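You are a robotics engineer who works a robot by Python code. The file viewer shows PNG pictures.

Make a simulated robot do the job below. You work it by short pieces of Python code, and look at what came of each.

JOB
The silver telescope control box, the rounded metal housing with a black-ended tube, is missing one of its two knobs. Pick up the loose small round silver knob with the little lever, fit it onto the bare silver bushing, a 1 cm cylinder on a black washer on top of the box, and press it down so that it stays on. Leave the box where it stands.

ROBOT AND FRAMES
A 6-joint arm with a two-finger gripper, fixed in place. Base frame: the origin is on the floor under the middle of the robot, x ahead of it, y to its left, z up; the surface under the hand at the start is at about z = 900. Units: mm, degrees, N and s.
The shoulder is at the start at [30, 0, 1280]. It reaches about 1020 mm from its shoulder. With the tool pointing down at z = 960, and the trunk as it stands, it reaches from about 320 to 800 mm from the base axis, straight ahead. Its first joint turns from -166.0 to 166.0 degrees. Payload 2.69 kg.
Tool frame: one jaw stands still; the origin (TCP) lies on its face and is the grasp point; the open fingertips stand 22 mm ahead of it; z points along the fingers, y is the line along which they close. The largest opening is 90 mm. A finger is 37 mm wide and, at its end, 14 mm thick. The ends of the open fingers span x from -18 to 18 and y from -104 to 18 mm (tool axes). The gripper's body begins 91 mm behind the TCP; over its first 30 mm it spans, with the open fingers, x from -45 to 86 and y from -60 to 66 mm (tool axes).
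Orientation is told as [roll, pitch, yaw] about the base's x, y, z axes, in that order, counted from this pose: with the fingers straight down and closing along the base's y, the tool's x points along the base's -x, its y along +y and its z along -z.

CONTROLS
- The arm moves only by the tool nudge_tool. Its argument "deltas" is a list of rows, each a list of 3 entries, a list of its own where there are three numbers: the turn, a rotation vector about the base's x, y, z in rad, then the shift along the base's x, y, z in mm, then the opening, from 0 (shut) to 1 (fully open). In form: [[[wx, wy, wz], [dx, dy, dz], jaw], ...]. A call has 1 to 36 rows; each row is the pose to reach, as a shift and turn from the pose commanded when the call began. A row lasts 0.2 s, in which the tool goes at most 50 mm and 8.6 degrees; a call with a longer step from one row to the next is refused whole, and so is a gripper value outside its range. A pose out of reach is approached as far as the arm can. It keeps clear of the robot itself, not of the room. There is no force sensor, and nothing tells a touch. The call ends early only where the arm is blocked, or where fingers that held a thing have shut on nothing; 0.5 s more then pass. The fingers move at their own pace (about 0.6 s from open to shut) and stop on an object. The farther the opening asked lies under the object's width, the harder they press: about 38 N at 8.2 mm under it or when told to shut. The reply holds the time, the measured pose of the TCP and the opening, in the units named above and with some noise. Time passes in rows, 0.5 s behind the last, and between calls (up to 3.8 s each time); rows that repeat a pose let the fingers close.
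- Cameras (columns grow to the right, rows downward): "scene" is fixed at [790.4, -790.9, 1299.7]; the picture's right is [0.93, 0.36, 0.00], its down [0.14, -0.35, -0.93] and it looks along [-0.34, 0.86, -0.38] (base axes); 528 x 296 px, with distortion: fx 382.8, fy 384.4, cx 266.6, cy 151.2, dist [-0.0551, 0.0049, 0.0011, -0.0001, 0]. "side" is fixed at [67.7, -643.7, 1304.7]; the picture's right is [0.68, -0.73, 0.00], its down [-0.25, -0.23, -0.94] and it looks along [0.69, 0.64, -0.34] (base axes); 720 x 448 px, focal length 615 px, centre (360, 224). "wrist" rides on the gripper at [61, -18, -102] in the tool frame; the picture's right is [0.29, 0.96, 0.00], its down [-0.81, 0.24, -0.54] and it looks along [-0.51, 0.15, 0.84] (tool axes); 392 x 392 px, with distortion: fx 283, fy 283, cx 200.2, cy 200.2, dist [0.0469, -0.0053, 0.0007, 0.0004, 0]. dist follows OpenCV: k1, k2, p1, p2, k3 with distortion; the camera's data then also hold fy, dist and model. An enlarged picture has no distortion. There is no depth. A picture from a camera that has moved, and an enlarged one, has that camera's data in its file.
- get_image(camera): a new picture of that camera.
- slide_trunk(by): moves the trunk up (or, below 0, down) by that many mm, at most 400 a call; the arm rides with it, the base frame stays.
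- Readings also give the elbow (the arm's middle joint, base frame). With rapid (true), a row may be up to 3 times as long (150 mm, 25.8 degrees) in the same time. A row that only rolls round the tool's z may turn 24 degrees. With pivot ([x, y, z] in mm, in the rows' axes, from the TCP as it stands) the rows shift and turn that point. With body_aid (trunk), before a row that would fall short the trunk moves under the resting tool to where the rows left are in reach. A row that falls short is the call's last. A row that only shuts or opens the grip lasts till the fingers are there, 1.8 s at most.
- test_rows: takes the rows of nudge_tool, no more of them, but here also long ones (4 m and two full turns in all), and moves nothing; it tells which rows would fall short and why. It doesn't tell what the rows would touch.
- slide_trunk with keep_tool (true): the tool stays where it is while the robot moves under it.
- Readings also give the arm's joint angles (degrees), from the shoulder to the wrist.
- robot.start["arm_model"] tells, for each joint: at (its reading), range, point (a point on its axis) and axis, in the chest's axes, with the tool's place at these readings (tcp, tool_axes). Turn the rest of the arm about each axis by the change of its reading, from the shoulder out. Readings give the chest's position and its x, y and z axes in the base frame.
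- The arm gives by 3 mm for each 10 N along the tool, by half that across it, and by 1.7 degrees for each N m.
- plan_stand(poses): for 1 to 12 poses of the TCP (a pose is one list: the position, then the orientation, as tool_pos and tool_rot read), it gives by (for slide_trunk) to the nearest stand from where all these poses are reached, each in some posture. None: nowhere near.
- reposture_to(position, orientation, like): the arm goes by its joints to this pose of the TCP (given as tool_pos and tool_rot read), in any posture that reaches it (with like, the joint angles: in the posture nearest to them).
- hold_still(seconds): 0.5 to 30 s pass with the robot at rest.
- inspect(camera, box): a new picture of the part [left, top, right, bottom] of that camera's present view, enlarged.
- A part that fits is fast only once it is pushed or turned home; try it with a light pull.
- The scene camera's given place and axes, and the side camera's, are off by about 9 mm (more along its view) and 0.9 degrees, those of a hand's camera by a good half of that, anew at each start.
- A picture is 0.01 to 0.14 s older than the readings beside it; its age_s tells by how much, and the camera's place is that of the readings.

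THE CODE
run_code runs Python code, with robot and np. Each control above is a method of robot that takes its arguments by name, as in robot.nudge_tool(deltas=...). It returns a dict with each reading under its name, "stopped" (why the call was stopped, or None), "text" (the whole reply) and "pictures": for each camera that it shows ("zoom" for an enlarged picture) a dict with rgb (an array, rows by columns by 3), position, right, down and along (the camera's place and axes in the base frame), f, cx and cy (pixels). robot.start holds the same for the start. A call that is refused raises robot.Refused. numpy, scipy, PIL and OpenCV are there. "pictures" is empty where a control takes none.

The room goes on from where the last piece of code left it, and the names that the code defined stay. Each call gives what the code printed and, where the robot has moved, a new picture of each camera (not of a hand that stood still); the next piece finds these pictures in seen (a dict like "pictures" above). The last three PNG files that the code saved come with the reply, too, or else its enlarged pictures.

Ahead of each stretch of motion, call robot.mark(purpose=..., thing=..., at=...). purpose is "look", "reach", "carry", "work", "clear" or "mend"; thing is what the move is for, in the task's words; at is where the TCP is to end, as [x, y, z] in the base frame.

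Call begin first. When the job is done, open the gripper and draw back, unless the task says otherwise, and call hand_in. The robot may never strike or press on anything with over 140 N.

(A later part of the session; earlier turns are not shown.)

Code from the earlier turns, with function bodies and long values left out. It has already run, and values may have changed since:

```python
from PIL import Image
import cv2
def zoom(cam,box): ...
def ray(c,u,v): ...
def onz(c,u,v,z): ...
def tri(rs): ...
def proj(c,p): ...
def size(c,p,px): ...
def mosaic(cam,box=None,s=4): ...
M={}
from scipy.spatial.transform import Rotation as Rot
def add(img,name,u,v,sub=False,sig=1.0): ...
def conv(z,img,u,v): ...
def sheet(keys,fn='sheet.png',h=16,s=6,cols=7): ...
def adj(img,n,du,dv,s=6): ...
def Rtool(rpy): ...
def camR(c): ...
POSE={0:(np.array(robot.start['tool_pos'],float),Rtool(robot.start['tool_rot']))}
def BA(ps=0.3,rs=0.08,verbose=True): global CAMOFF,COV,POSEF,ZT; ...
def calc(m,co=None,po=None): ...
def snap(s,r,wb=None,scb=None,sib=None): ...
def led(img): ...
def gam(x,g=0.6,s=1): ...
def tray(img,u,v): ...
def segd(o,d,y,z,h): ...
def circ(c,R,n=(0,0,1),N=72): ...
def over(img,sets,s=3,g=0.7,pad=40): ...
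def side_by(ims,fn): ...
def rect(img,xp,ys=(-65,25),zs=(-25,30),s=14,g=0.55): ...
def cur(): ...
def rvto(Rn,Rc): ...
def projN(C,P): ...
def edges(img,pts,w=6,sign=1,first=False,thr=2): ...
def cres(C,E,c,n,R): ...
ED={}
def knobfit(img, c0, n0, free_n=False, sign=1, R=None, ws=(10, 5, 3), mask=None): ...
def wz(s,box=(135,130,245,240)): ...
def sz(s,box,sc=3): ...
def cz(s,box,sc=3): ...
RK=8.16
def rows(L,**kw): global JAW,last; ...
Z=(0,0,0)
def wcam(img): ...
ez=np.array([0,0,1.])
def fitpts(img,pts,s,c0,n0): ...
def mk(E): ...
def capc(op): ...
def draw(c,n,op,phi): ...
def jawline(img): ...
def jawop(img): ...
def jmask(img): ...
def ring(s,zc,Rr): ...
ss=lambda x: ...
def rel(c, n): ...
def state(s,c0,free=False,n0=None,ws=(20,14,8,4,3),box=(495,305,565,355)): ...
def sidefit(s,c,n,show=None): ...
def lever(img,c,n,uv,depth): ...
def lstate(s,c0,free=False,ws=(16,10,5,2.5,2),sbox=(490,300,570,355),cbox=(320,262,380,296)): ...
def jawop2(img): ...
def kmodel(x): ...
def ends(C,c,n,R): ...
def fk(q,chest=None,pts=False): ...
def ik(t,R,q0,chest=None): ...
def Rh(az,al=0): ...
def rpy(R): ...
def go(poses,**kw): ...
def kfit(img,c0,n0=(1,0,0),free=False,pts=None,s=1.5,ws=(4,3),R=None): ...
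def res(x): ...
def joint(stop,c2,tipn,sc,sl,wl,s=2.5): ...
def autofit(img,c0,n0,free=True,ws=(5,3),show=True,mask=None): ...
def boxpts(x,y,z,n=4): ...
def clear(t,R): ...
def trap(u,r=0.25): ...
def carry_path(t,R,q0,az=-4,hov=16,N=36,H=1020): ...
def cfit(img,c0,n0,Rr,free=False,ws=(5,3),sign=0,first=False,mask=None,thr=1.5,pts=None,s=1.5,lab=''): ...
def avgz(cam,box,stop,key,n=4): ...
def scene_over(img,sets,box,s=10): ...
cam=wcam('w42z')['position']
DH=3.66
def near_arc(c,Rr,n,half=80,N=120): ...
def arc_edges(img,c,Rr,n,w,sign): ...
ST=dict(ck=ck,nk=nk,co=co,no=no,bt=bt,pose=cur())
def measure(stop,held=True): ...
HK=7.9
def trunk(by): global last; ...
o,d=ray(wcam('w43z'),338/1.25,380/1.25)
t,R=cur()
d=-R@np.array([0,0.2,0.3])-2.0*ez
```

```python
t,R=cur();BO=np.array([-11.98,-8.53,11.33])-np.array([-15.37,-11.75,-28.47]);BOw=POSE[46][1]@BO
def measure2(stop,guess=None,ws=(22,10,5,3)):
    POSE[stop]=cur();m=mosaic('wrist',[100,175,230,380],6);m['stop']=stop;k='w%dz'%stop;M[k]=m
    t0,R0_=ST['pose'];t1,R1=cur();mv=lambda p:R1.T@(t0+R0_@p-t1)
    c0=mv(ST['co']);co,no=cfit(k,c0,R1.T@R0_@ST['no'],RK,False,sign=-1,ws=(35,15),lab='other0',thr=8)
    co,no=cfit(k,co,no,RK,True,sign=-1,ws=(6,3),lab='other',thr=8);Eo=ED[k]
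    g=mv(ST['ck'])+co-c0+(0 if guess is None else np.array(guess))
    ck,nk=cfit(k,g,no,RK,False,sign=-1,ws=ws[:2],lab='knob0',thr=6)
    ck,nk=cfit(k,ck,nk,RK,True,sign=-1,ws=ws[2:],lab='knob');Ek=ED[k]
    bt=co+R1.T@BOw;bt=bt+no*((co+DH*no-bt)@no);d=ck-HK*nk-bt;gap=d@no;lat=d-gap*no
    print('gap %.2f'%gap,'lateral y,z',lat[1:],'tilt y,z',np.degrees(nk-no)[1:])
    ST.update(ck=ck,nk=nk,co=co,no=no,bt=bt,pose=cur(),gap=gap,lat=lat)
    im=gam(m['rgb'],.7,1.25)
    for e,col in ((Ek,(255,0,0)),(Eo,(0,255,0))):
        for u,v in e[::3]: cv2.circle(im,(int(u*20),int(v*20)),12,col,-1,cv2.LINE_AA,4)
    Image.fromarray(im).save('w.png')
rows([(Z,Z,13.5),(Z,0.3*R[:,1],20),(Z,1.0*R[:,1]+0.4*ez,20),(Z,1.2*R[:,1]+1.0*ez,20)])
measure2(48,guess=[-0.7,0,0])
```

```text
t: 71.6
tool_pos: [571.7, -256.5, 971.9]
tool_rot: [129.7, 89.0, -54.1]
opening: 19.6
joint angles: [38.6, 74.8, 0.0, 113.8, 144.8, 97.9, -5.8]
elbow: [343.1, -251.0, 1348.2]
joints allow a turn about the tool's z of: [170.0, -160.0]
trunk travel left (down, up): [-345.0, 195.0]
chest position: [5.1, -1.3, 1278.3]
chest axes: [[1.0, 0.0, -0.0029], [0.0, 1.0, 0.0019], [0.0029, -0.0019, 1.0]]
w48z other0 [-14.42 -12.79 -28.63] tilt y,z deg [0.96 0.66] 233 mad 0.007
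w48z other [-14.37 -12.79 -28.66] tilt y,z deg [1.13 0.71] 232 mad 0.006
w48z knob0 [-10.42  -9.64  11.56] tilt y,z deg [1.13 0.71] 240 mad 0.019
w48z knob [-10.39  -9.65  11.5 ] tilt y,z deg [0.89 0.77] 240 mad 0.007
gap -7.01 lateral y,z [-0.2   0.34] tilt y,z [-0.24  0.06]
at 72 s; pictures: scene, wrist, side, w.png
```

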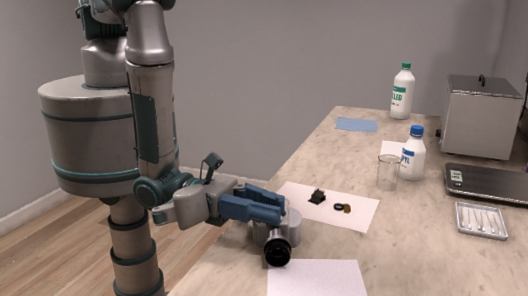

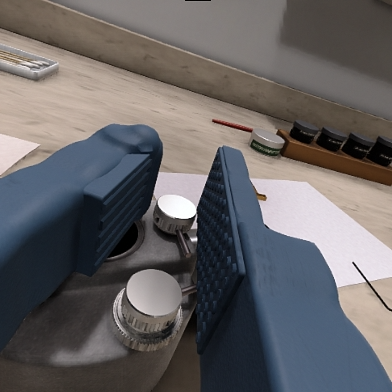

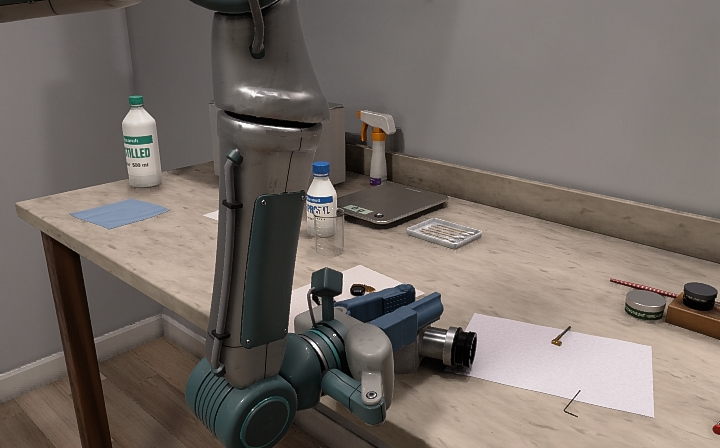

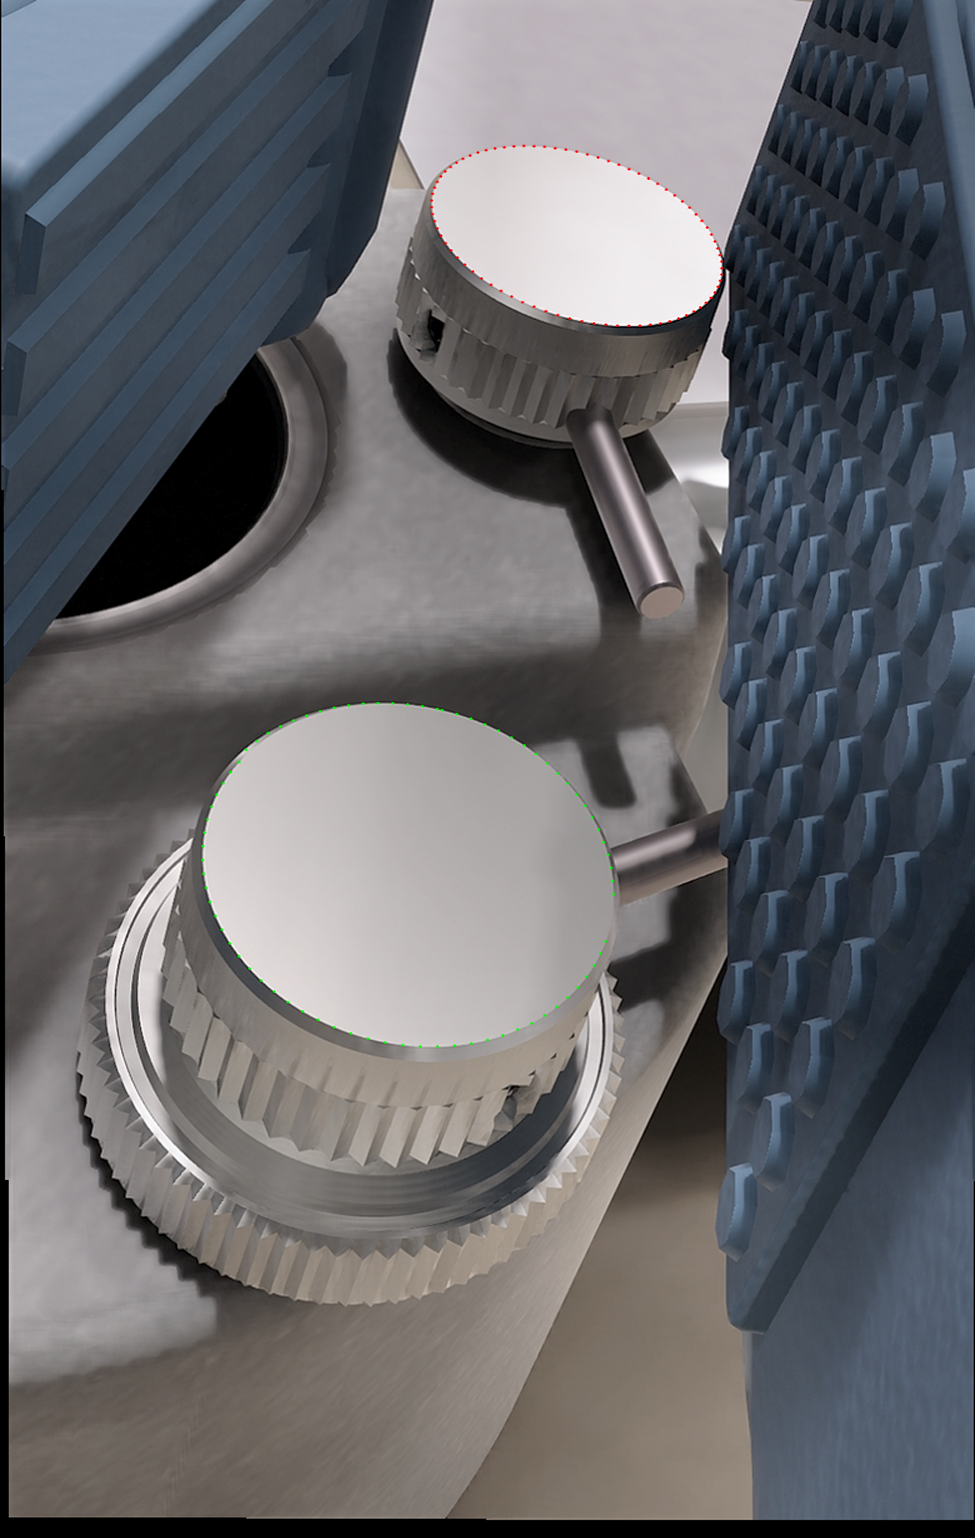

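```python
t,R=cur();T48,R48=t.copy(),R.copy();COR=np.array([-15.45,4.5,21.2]);KT=t+R@(cam+(ST['ck']-cam)*1.01);c0=t+R@COR;D=KT+1.0*R[:,2]-c0;print(KT,D)
ax=-R[:,1];print('fingers tip down:',Rot.from_rotvec(np.radians(7)*ax).apply(R[:,2]))
L=[]
for s,h in [(0,-2.5),(0,1.2),(.1,3.6),(.35,4.5),(.65,4.5),(.9,3.8),(1,2.4),(1,1.0),(1,0),(1,-1),(1,-2)]:
    L.append((7*s*ax,np.r_[D[:2]*s,D[2]+h],20))
robot.mark(purpose="work",thing="small round silver knob, press it down",at=[float(a) for a in t+L[-1][1]])
rows(L,pivot=[float(a) for a in R@COR]);MOVED=L[-1]
wz(49,(120,165,240,350));cz(49,(240,190,305,250),3)
```

```text
[ 584.88 -247.96  960.88] [-6.83 14.59  4.15]
fingers tip down: [ 0.99 -0.07 -0.11]
t: 73.9
tool_pos: [565.8, -243.3, 978.7]
tool_rot: [8.5, 83.5, -175.2]
opening: 19.6
joint angles: [37.2, 69.8, 0.0, 119.5, 146.8, 91.6, -6.1]
elbow: [346.0, -238.2, 1382.6]
joints allow a turn about the tool's z of: [170.0, -160.0]
trunk travel left (down, up): [-345.0, 195.0]
chest position: [4.7, -0.8, 1278.4]
chest axes: [[1.0, 0.0, -0.0026], [0.0, 1.0, 0.0015], [0.0026, -0.0015, 1.0]]
at 74 s; pictures: scene, wrist, side, w.png, c.png
```

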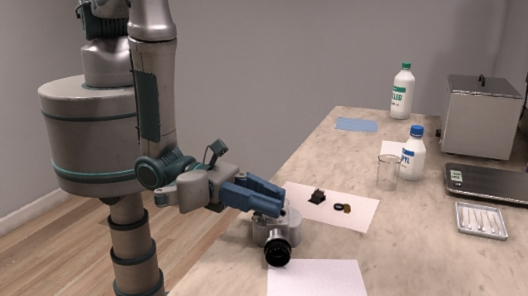

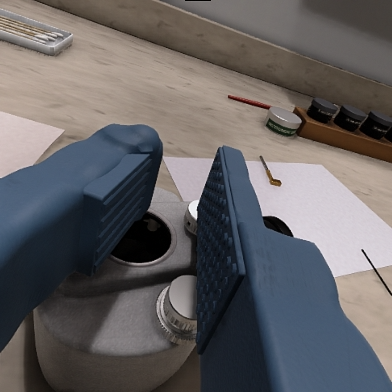

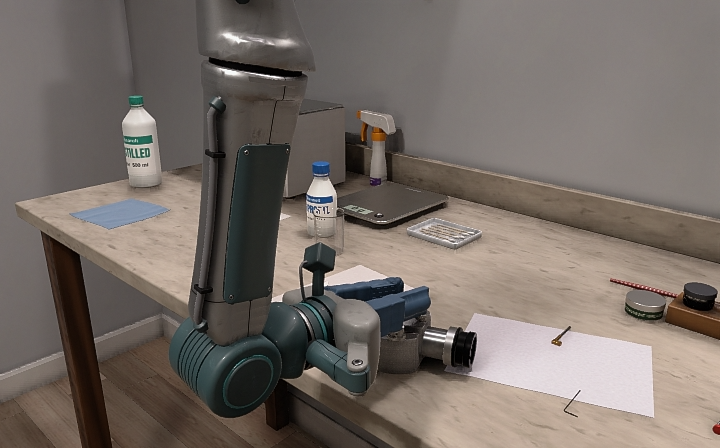

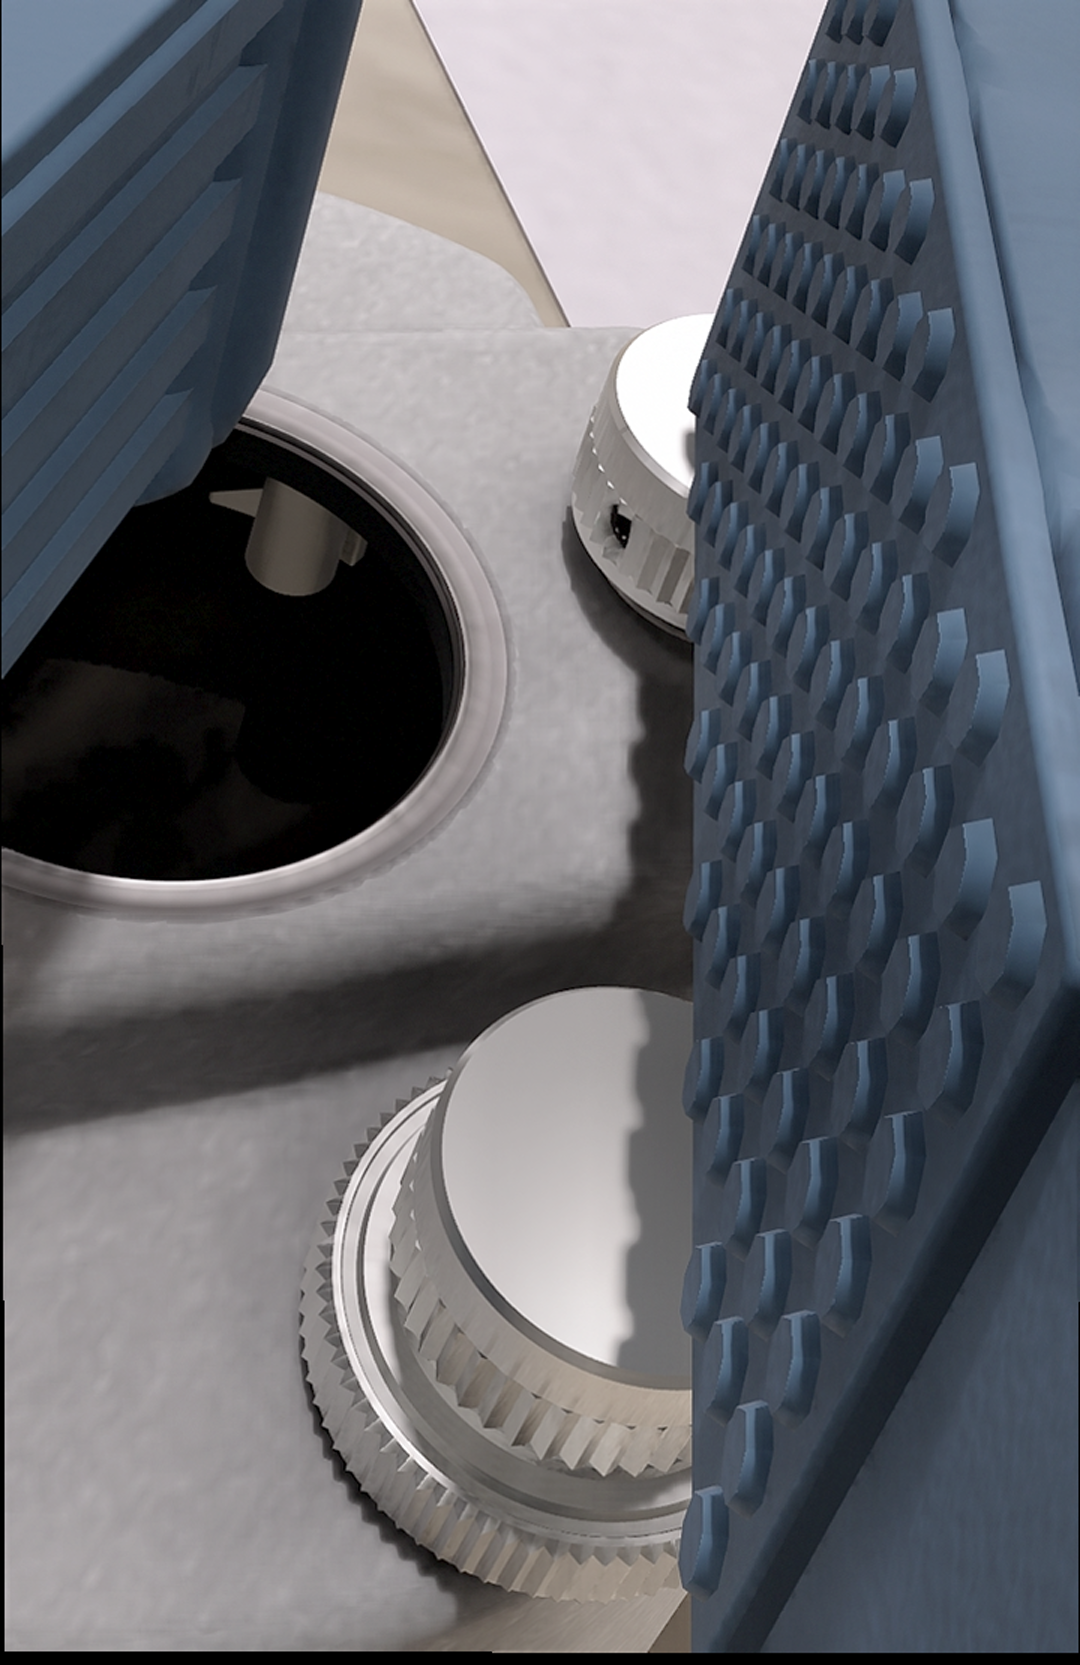

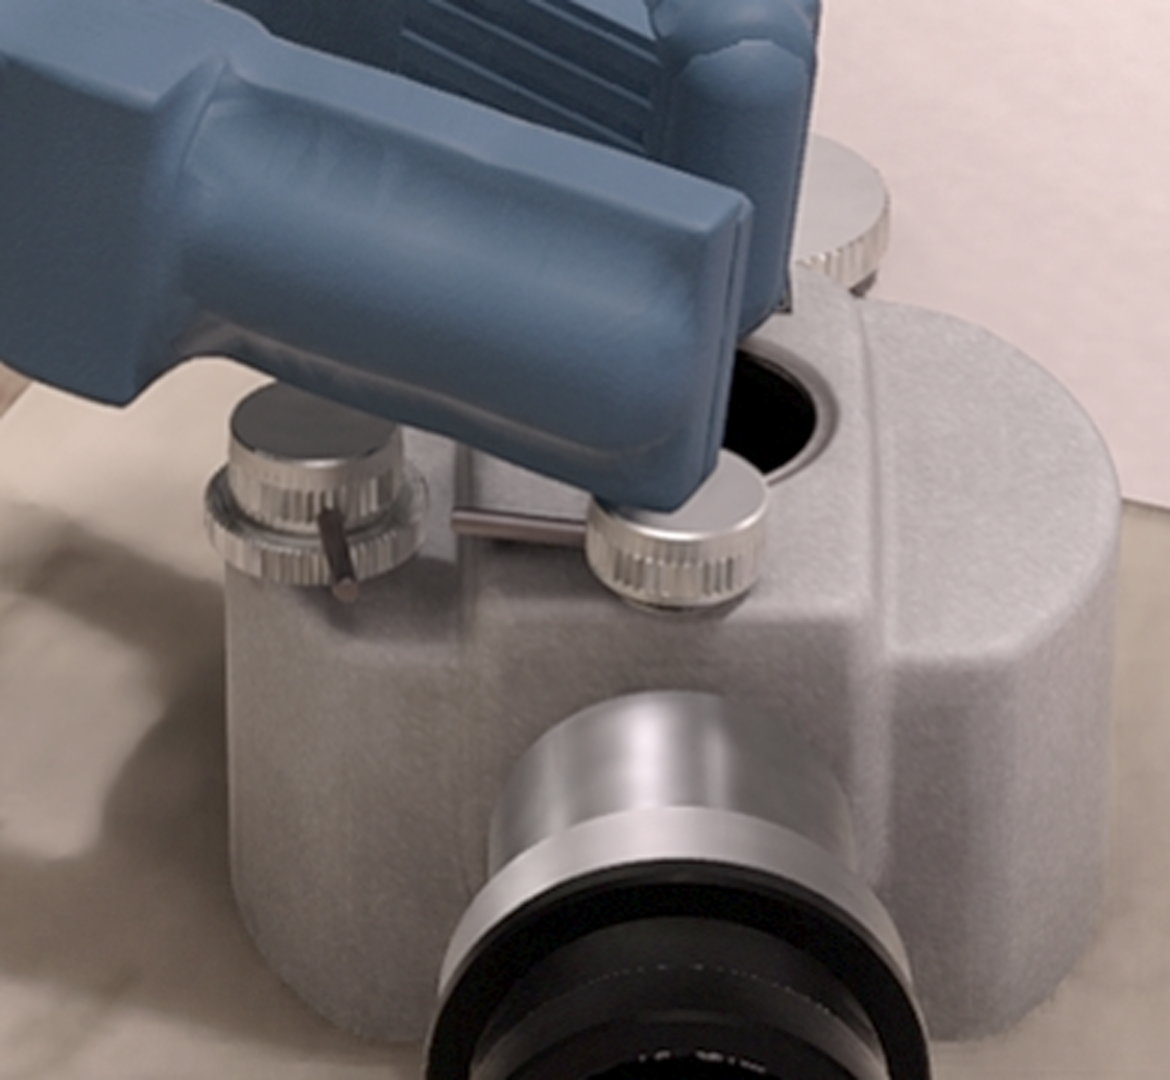

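```python
rows([(Z,-h*ez,20) for h in (0.8,1.6,2.4,3.0,3.0)])
wz(50,(120,165,240,350));cz(50,(240,190,305,250),3)
def shift(a,b,box):
    l,t_,r,b_=box;A=M[a]['rgb'].astype(np.float32).mean(2);Bq=M[b]['rgb'].astype(np.float32).mean(2)
    W=np.array([[1,0,l],[0,1,t_]],np.float32);cc,W=cv2.findTransformECC(A[t_:b_,l:r].copy(),Bq,W,cv2.MOTION_TRANSLATION,(3,200,1e-6),None,1);return np.round(W[:,2]-[l,t_],2),round(cc,3)
for n,bx in dict(knob=(195,175,258,200),other=(68,145,140,200),tube=(150,270,300,340),finger=(215,55,260,110)).items(): print(n,shift('sc49z','sc50z',bx))
```

```text
t: 75.0
tool_pos: [565.1, -243.8, 977.8]
tool_rot: [10.5, 84.2, -173.4]
opening: 19.6
joint angles: [37.2, 70.3, 0.0, 118.9, 146.8, 92.1, -6.2]
elbow: [345.4, -238.2, 1380.8]
joints allow a turn about the tool's z of: [170.0, -160.0]
trunk travel left (down, up): [-345.0, 195.0]
chest position: [3.1, -1.9, 1278.4]
chest axes: [[1.0, 0.0, -0.0018], [0.0, 1.0, 0.0012], [0.0018, -0.0012, 1.0]]
knob (array([0.57, 1.51]), 0.977)
other (array([-0.19,  0.79]), 0.981)
tube (array([-0.05,  3.2 ]), 0.998)
finger (array([0.02, 2.88]), 0.983)
at 75 s; pictures: scene, wrist, side, w.png, c.png
```

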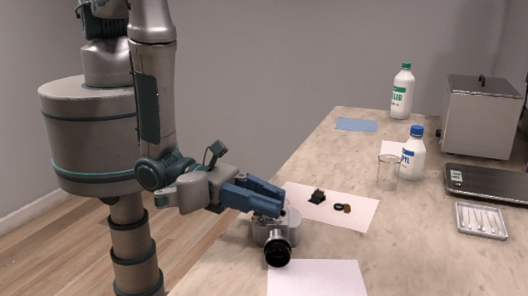

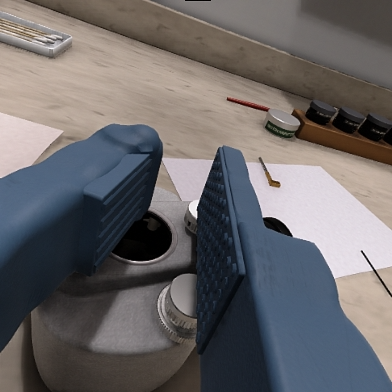

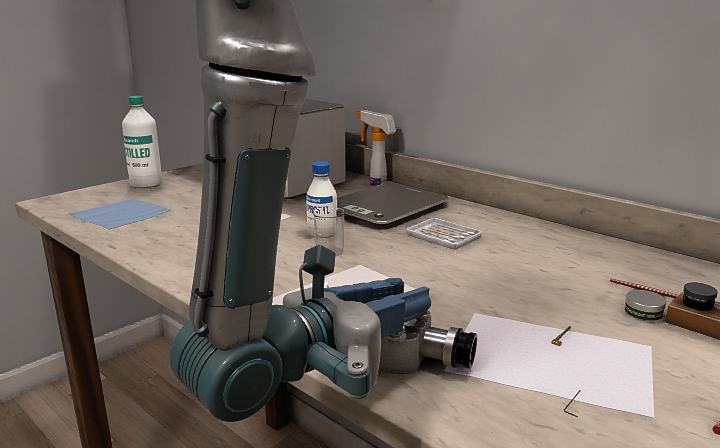

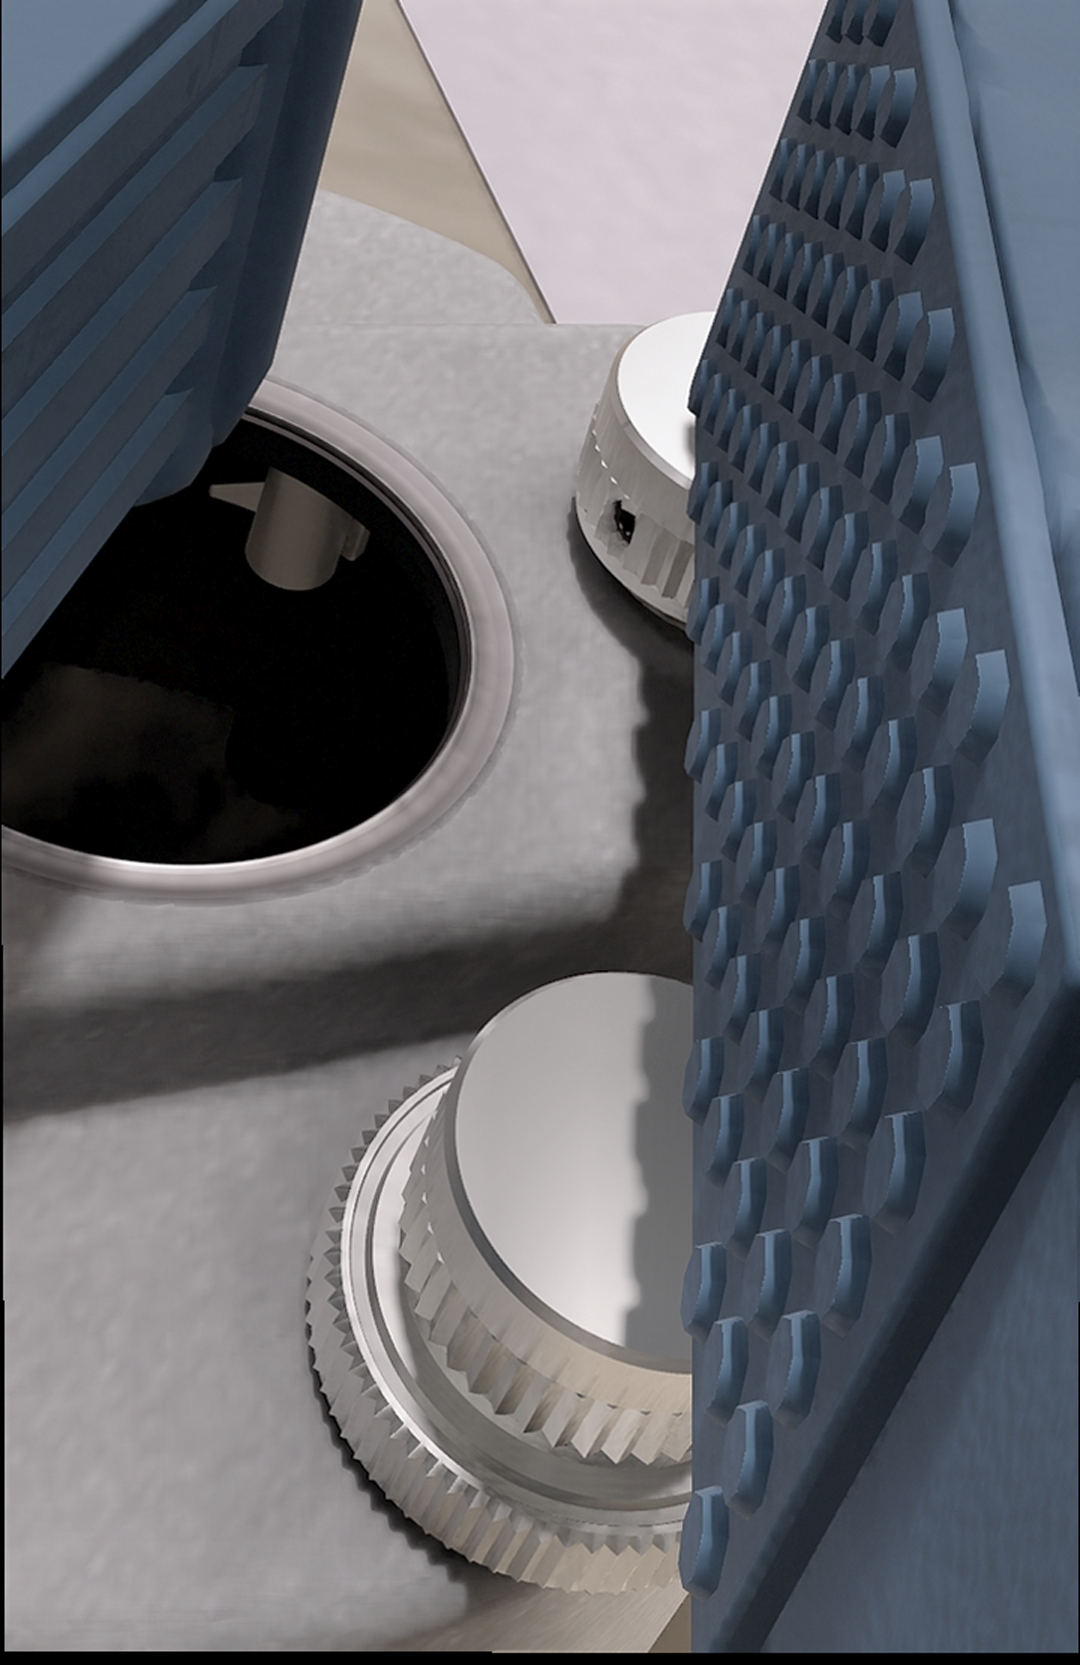

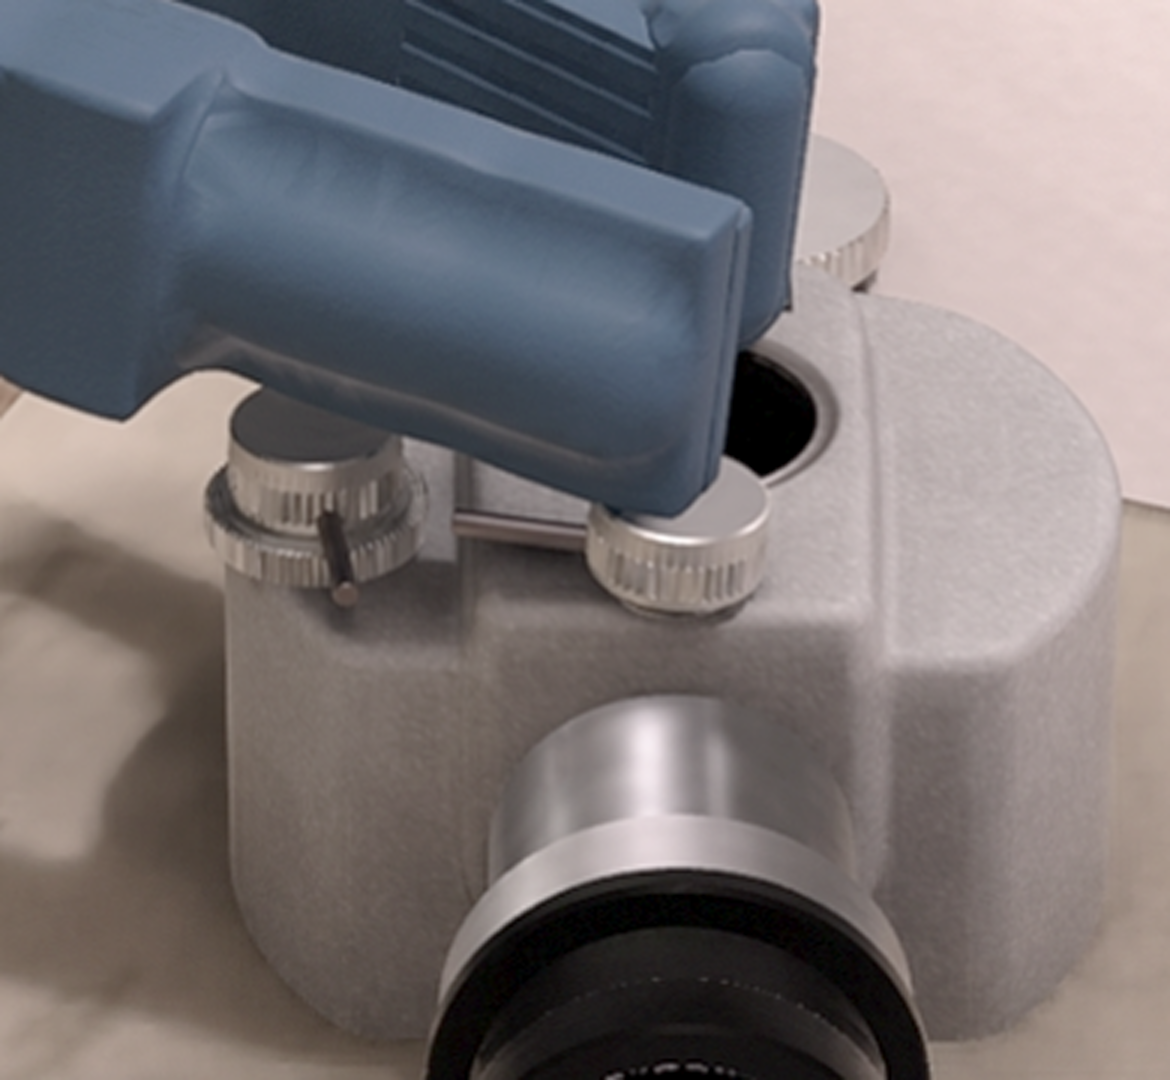

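```python
t,R=cur();back=-(MOVED[1]-3*ez);yv=R48[:,1]*[1,1,0];L=[]
for s,h,e in [(0,2.5,0),(0,6,0),(.1,8.5,0),(.35,9.3,.5),(.65,9.3,1.2),(.9,8.8,1.6),(1,7.3,1.6),(1,4.8,1.6),(1,2.2,1.4),(1,back[2]-0.3,0.8),(1,back[2]-0.6,0.2)]:
    L.append((-7*s*ax,np.r_[back[:2]*s,h]+e*yv,23.2))
print(back)
robot.mark(purpose="work",thing="small round silver knob, light pull to check it",at=[float(a) for a in T48+1.5*ez])
rows(L,pivot=[float(a) for a in R@COR])
measure2(51);cz(51,(240,190,305,250),3)
```

```text
[  6.83 -14.59   0.85]
t: 77.6
tool_pos: [571.1, -257.7, 971.2]
tool_rot: [124.2, 89.1, -59.5]
opening: 23.8
joint angles: [38.6, 74.7, 0.0, 113.9, 144.7, 97.7, -5.8]
elbow: [341.3, -253.0, 1349.5]
joints allow a turn about the tool's z of: [170.0, -160.0]
trunk travel left (down, up): [-345.0, 195.0]
chest position: [2.8, -2.6, 1278.7]
chest axes: [[1.0, 0.0, -0.0029], [0.0, 1.0, 0.0019], [0.0029, -0.0019, 1.0]]
w51z other0 [-14.17 -12.97 -28.43] tilt y,z deg [1.1  0.58] 236 mad 0.008
w51z other [-14.2  -12.97 -28.41] tilt y,z deg [1.05 0.55] 236 mad 0.006
w51z knob0 [-9.64 -9.71 11.1 ] tilt y,z deg [1.05 0.55] 240 mad 0.039
w51z knob [-10.03  -9.65  11.67] tilt y,z deg [1.23 0.04] 240 mad 0.007
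gap -6.95 lateral y,z [-0.16  0.35] tilt y,z [ 0.18 -0.52]
at 78 s; pictures: scene, wrist, side, w.png, c.png
```

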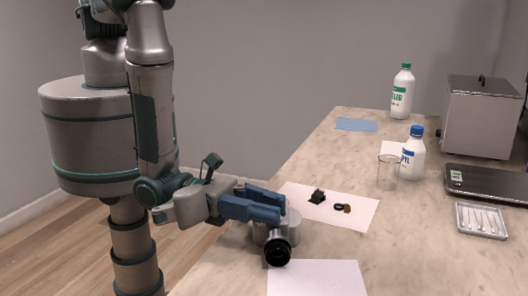

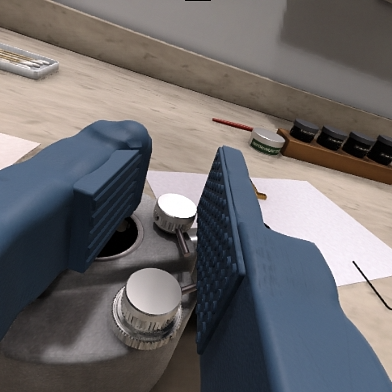

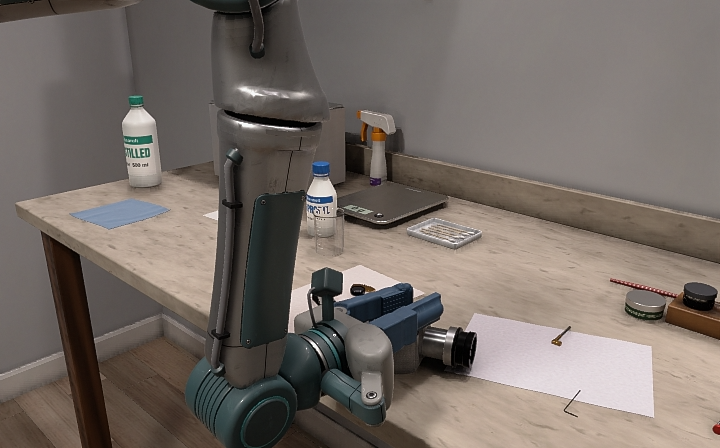

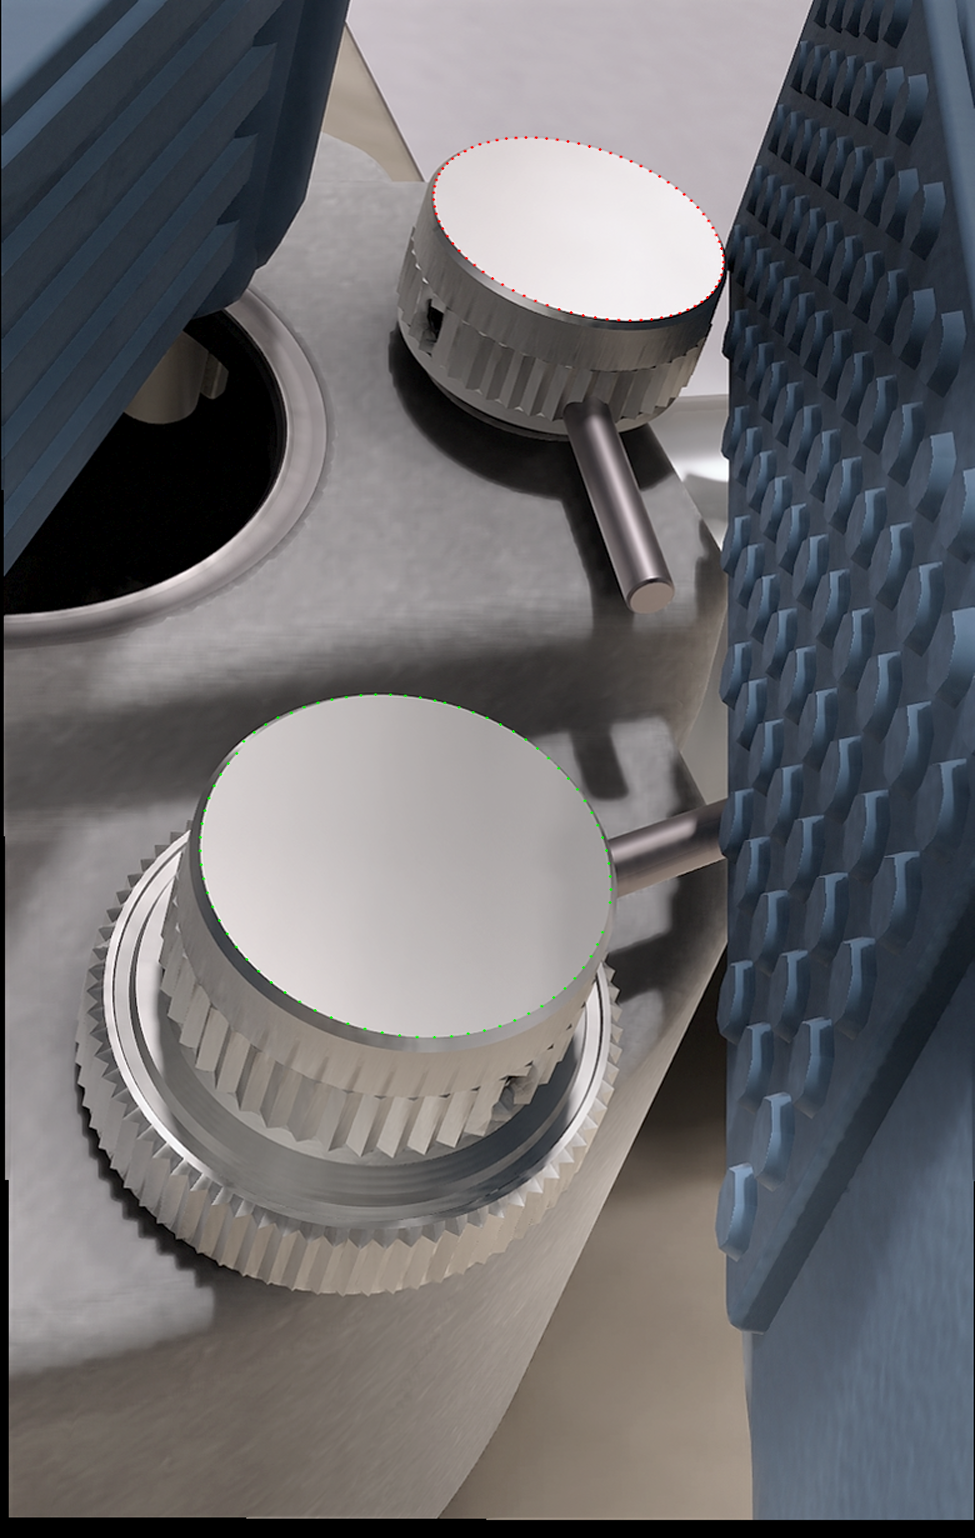

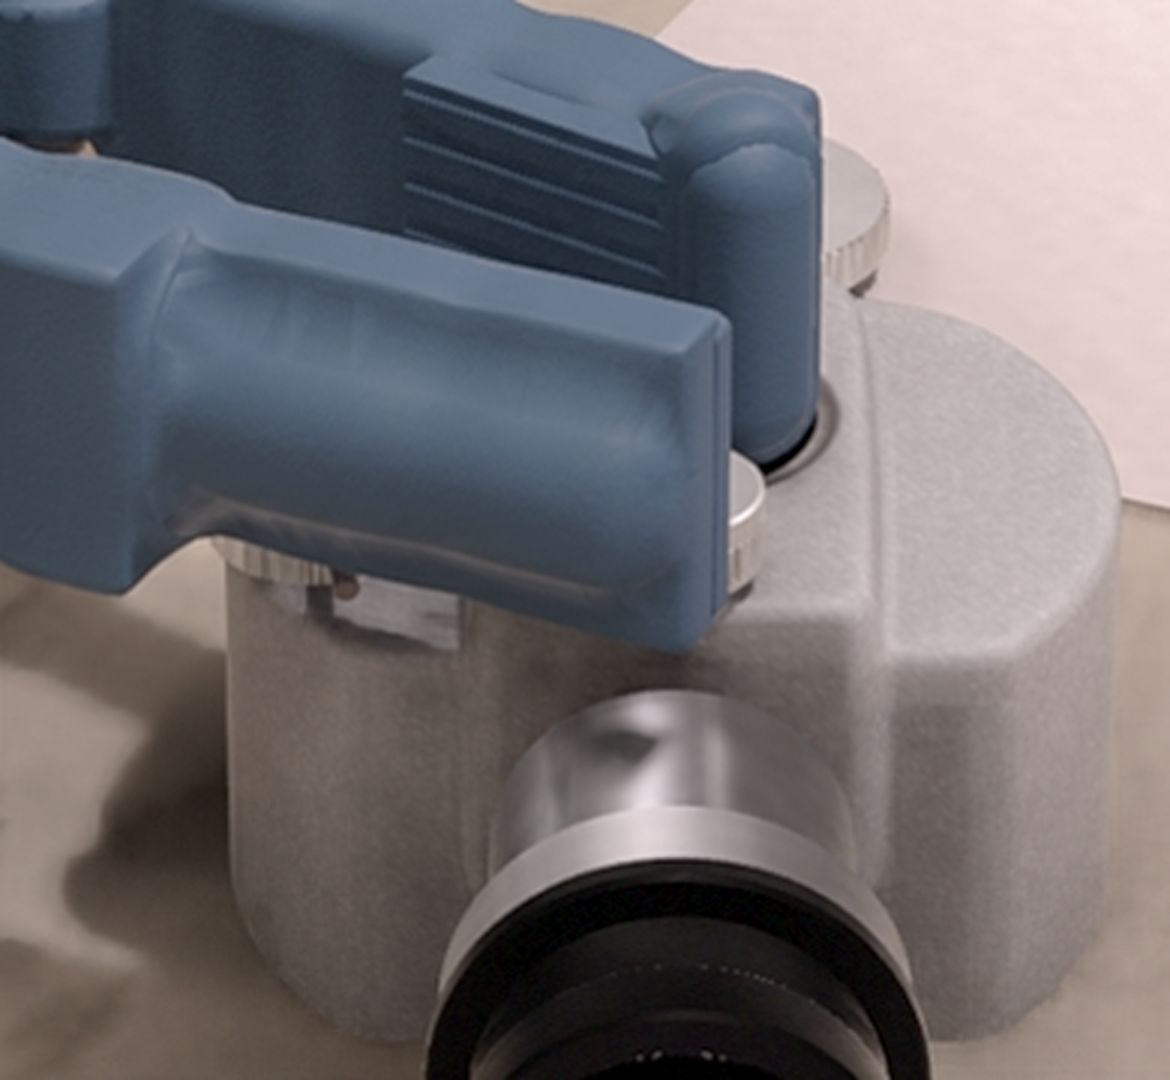

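```python
t,R=cur();e=-0.4*yv
rows([(Z,e*.5,18.2),(Z,e,14.9),(Z,e,14.9),(Z,e+0.5*ez,14.9),(Z,e+1.2*ez,14.9),(Z,e+1.9*ez,14.9)])
measure2(52);cz(52,(240,190,305,250),3)
for n,bx in dict(right=(300,95,375,230),tube=(150,270,300,340),finger=(200,95,250,140)).items(): print(n,shift('sc51z','sc52z',bx))
```

```text
t: 79.3
tool_pos: [570.4, -257.9, 973.1]
tool_rot: [118.1, 88.8, -65.7]
opening: 16.2
joint angles: [38.6, 74.5, 0.0, 114.2, 144.8, 97.9, -6.2]
elbow: [343.2, -250.5, 1350.7]
joints allow a turn about the tool's z of: [170.0, -160.0]
trunk travel left (down, up): [-345.0, 195.0]
chest position: [2.9, -2.7, 1278.7]
chest axes: [[1.0, -0.0001, -0.003], [0.0001, 1.0, 0.0019], [0.003, -0.0019, 1.0]]
w52z other0 [-15.83 -12.53 -28.41] tilt y,z deg [1.37 0.61] 222 mad 0.006
w52z other [-15.84 -12.53 -28.4 ] tilt y,z deg [1.4 0.6] 212 mad 0.006
w52z knob0 [-11.06  -8.47  12.99] tilt y,z deg [1.4 0.6] 240 mad 0.068
w52z knob [-10.16  -8.88  11.37] tilt y,z deg [-0.28 -0.12] 228 mad 0.007
gap -5.37 lateral y,z [0.44 0.04] tilt y,z [-1.68 -0.72]
right (array([-0.82,  1.18]), 0.988)
tube (array([-5.39,  0.73]), 0.995)
finger (array([-0.85, -6.94]), 0.954)
at 79 s; pictures: scene, wrist, side, w.png, c.png
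```

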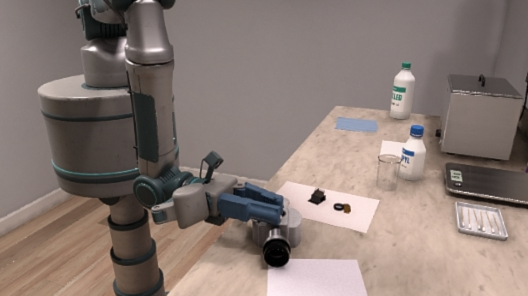

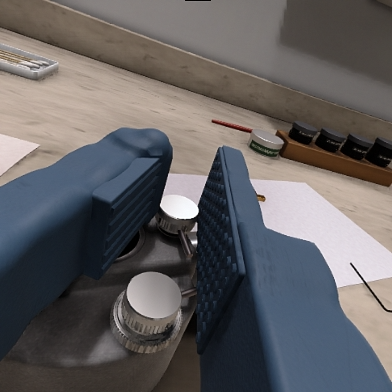

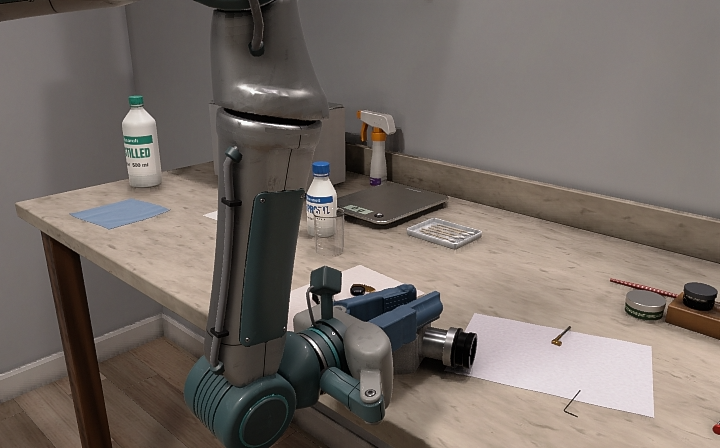

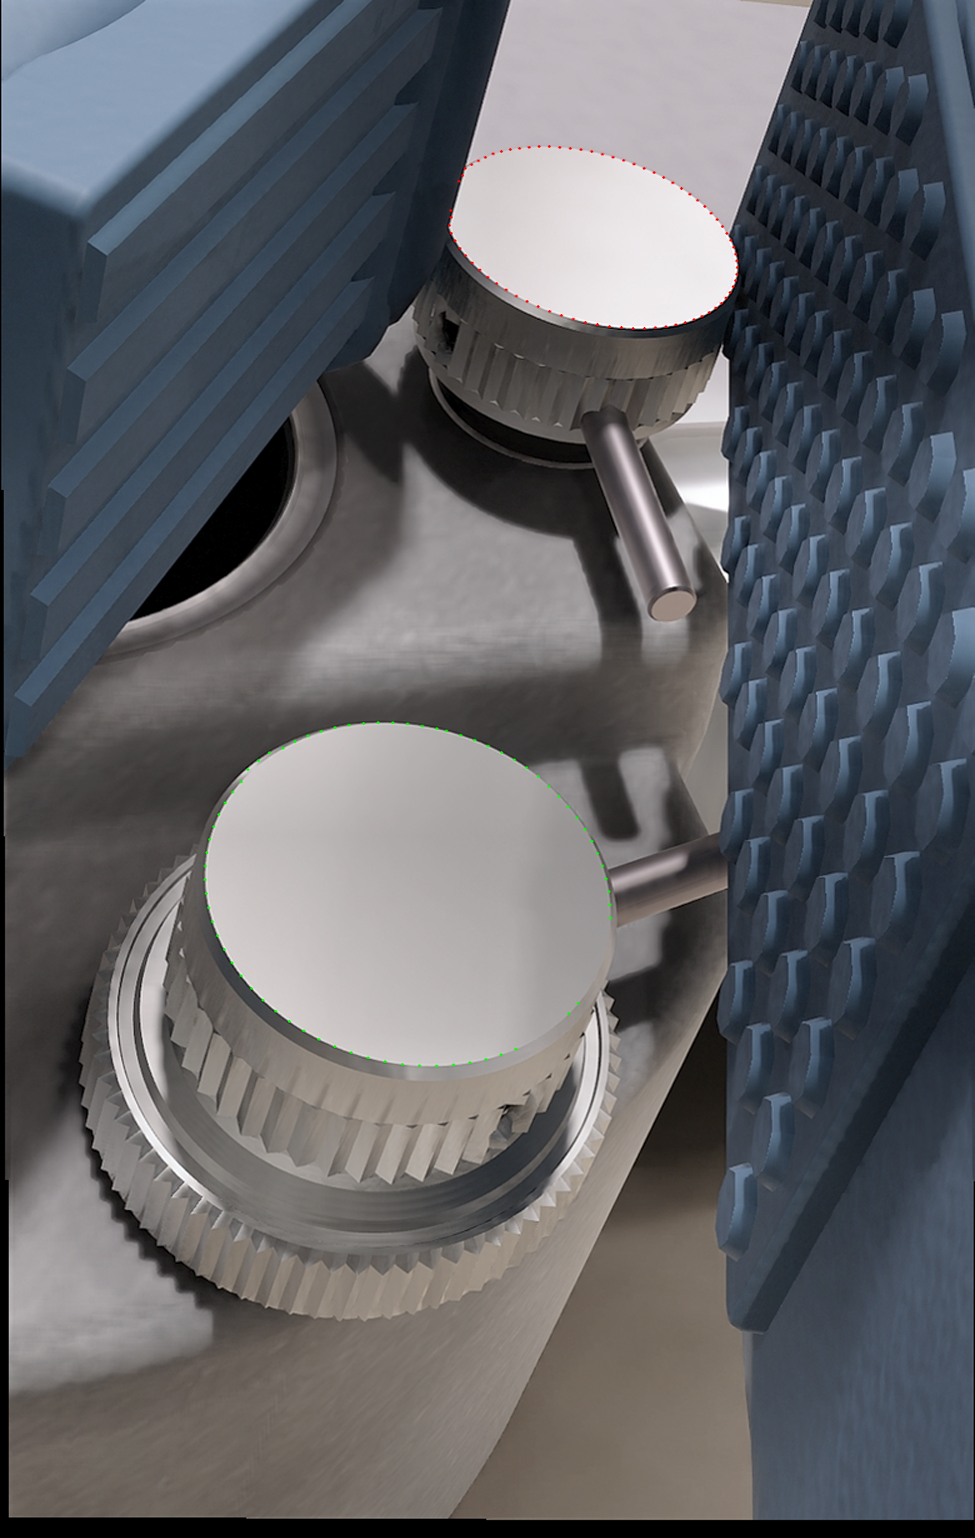

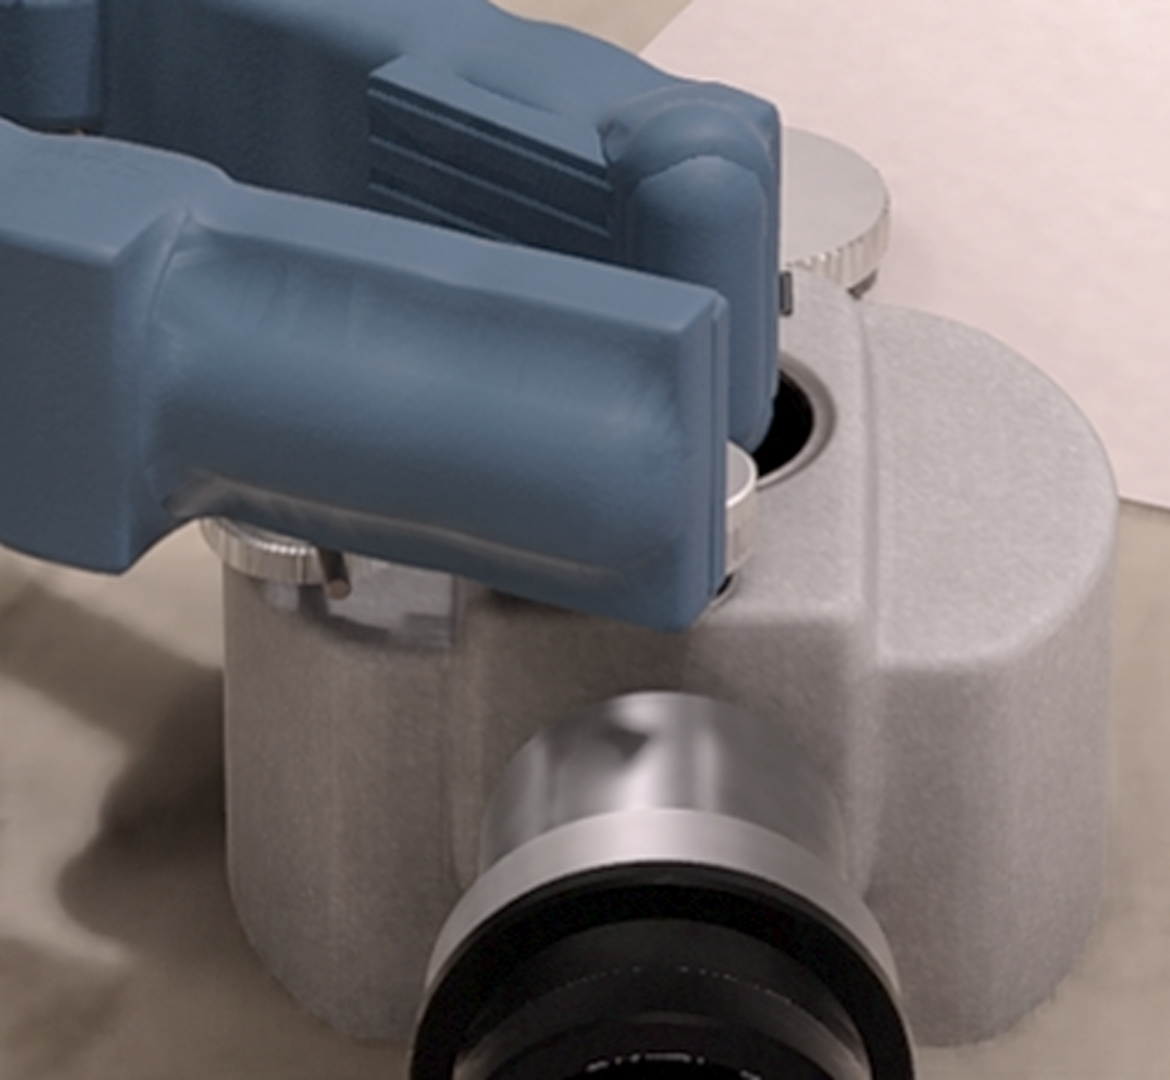

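```python
def crop(k,box,s,g=0.5):
    l,t_,r,b_=box;return gam(M[k]['rgb'][t_:b_,l:r],g,s)
side_by([crop(k,(300,95,600,510),2.4) for k in ('w48z','w51z')],'a.png')
for n,bx in dict(knobtop=(335,100,575,200),knurl=(330,270,450,335),lever=(480,400,560,500),hole=(150,300,290,520),other=(150,550,500,850),edge=(470,720,520,860)).items():
    try: print(n,shift('w48z','w51z',bx))
    except Exception as ex: print(n,'fail')
def partial(k,stop):
    t1,R1=POSE[stop];t0,R0_=POSE[48];mv=lambda p:R1.T@(t0+R0_@np.array(p)-t1);n0=R1.T@R0_@np.array([1,.0197,.0124])
    mk=lambda E:E[:,0]<452
    P1={49:[(442,1160),(470,1065),(520,1015),(600,988),(680,998),(480,1285),(560,1355),(660,1388)],50:[(457,1140),(483,1050),(535,996),(610,972),(680,981),(495,1268),(575,1338),(670,1372)]}[stop]
    co,no=cfit(k,mv([-14.37,-12.79,-28.66]),n0,RK,True,sign=-1,pts=P1,ws=(5,3),mask=mk,lab='other')
    P2={49:[(615,382),(630,342),(670,318),(700,314),(630,435),(660,468),(685,485)],50:[(617,378),(632,340),(672,316),(700,312),(632,430),(662,463),(685,480)]}[stop]
    ck,nk=cfit(k,mv([-10.39,-9.65,11.5]),no,RK,False,sign=-1,pts=P2,ws=(4,2),mask=lambda E:(E[:,0]<455)|((E[:,1]<212)&(E[:,0]<470)),lab='knob')
    d=ck-co;print('height',d@no,'dist',np.linalg.norm(d-(d@no)*no))
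    return co,no,ck
def at_dist(co,no,ck,D=40.25):
    from scipy.optimize import brentq
    f=lambda s:cam+(np.array(ck)-cam)*s-co;s=brentq(lambda s:np.linalg.norm(f(s)-(f(s)@no)*no)-D,.9,1.1);return f(s)@no
for k,s in (('w49z',49),('w50z',50)): print(s,'height at fixed distance',at_dist(*partial(k,s)))
nv=lambda a,b:np.r_[np.sqrt(1-np.radians(a)**2-np.radians(b)**2),np.radians([a,b])]
print(48,at_dist(np.array([-14.37,-12.79,-28.66]),nv(1.13,.71),[-10.39,-9.65,11.5]),51,at_dist(np.array([-14.2,-12.97,-28.41]),nv(1.05,.55),[-10.03,-9.65,11.67]))
```

```text
knobtop (array([ 1.21, -6.13]), 0.988)
knurl (array([-1.23, -7.58]), 0.953)
lever (array([-6.56, -3.95]), 0.946)
hole (array([-1.14, -6.66]), 0.878)
other (array([-1.94, -7.12]), 0.993)
edge (array([-1.86, -7.29]), 0.995)
w49z other [-25.41   1.31 -18.76] tilt y,z deg [ 2.58 -8.19] 120 mad 0.015
w49z knob [-28.12   7.32  39.19] tilt y,z deg [ 2.58 -8.19] 88 mad 0.020
height -10.691142178179314 dist 57.33702326264824
Traceback (most recent call last):
  File "code91", line 19, in <module>
    for k,s in (('w49z',49),('w50z',50)): print(s,'height at fixed distance',at_dist(*partial(k,s)))
                                                                             ~~~~~~~^^^^^^^^^^^^^^^
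  File "code91", line 18, in at_dist
    f=lambda s:cam+(np.array(ck)-cam)*s-co;s=brentq(lambda s:np.linalg.norm(f(s)-(f(s)@no)*no)-D,.9,1.1);return f(s)@no
                                             ~~~~~~^^^^^^^^^^^^^^^^^^^^^^^^^^^^^^^^^^^^^^^^^^^^^^^^^^^^^
ValueError: f(a) and f(b) must have different signs
at 79 s; pictures: a.png
```

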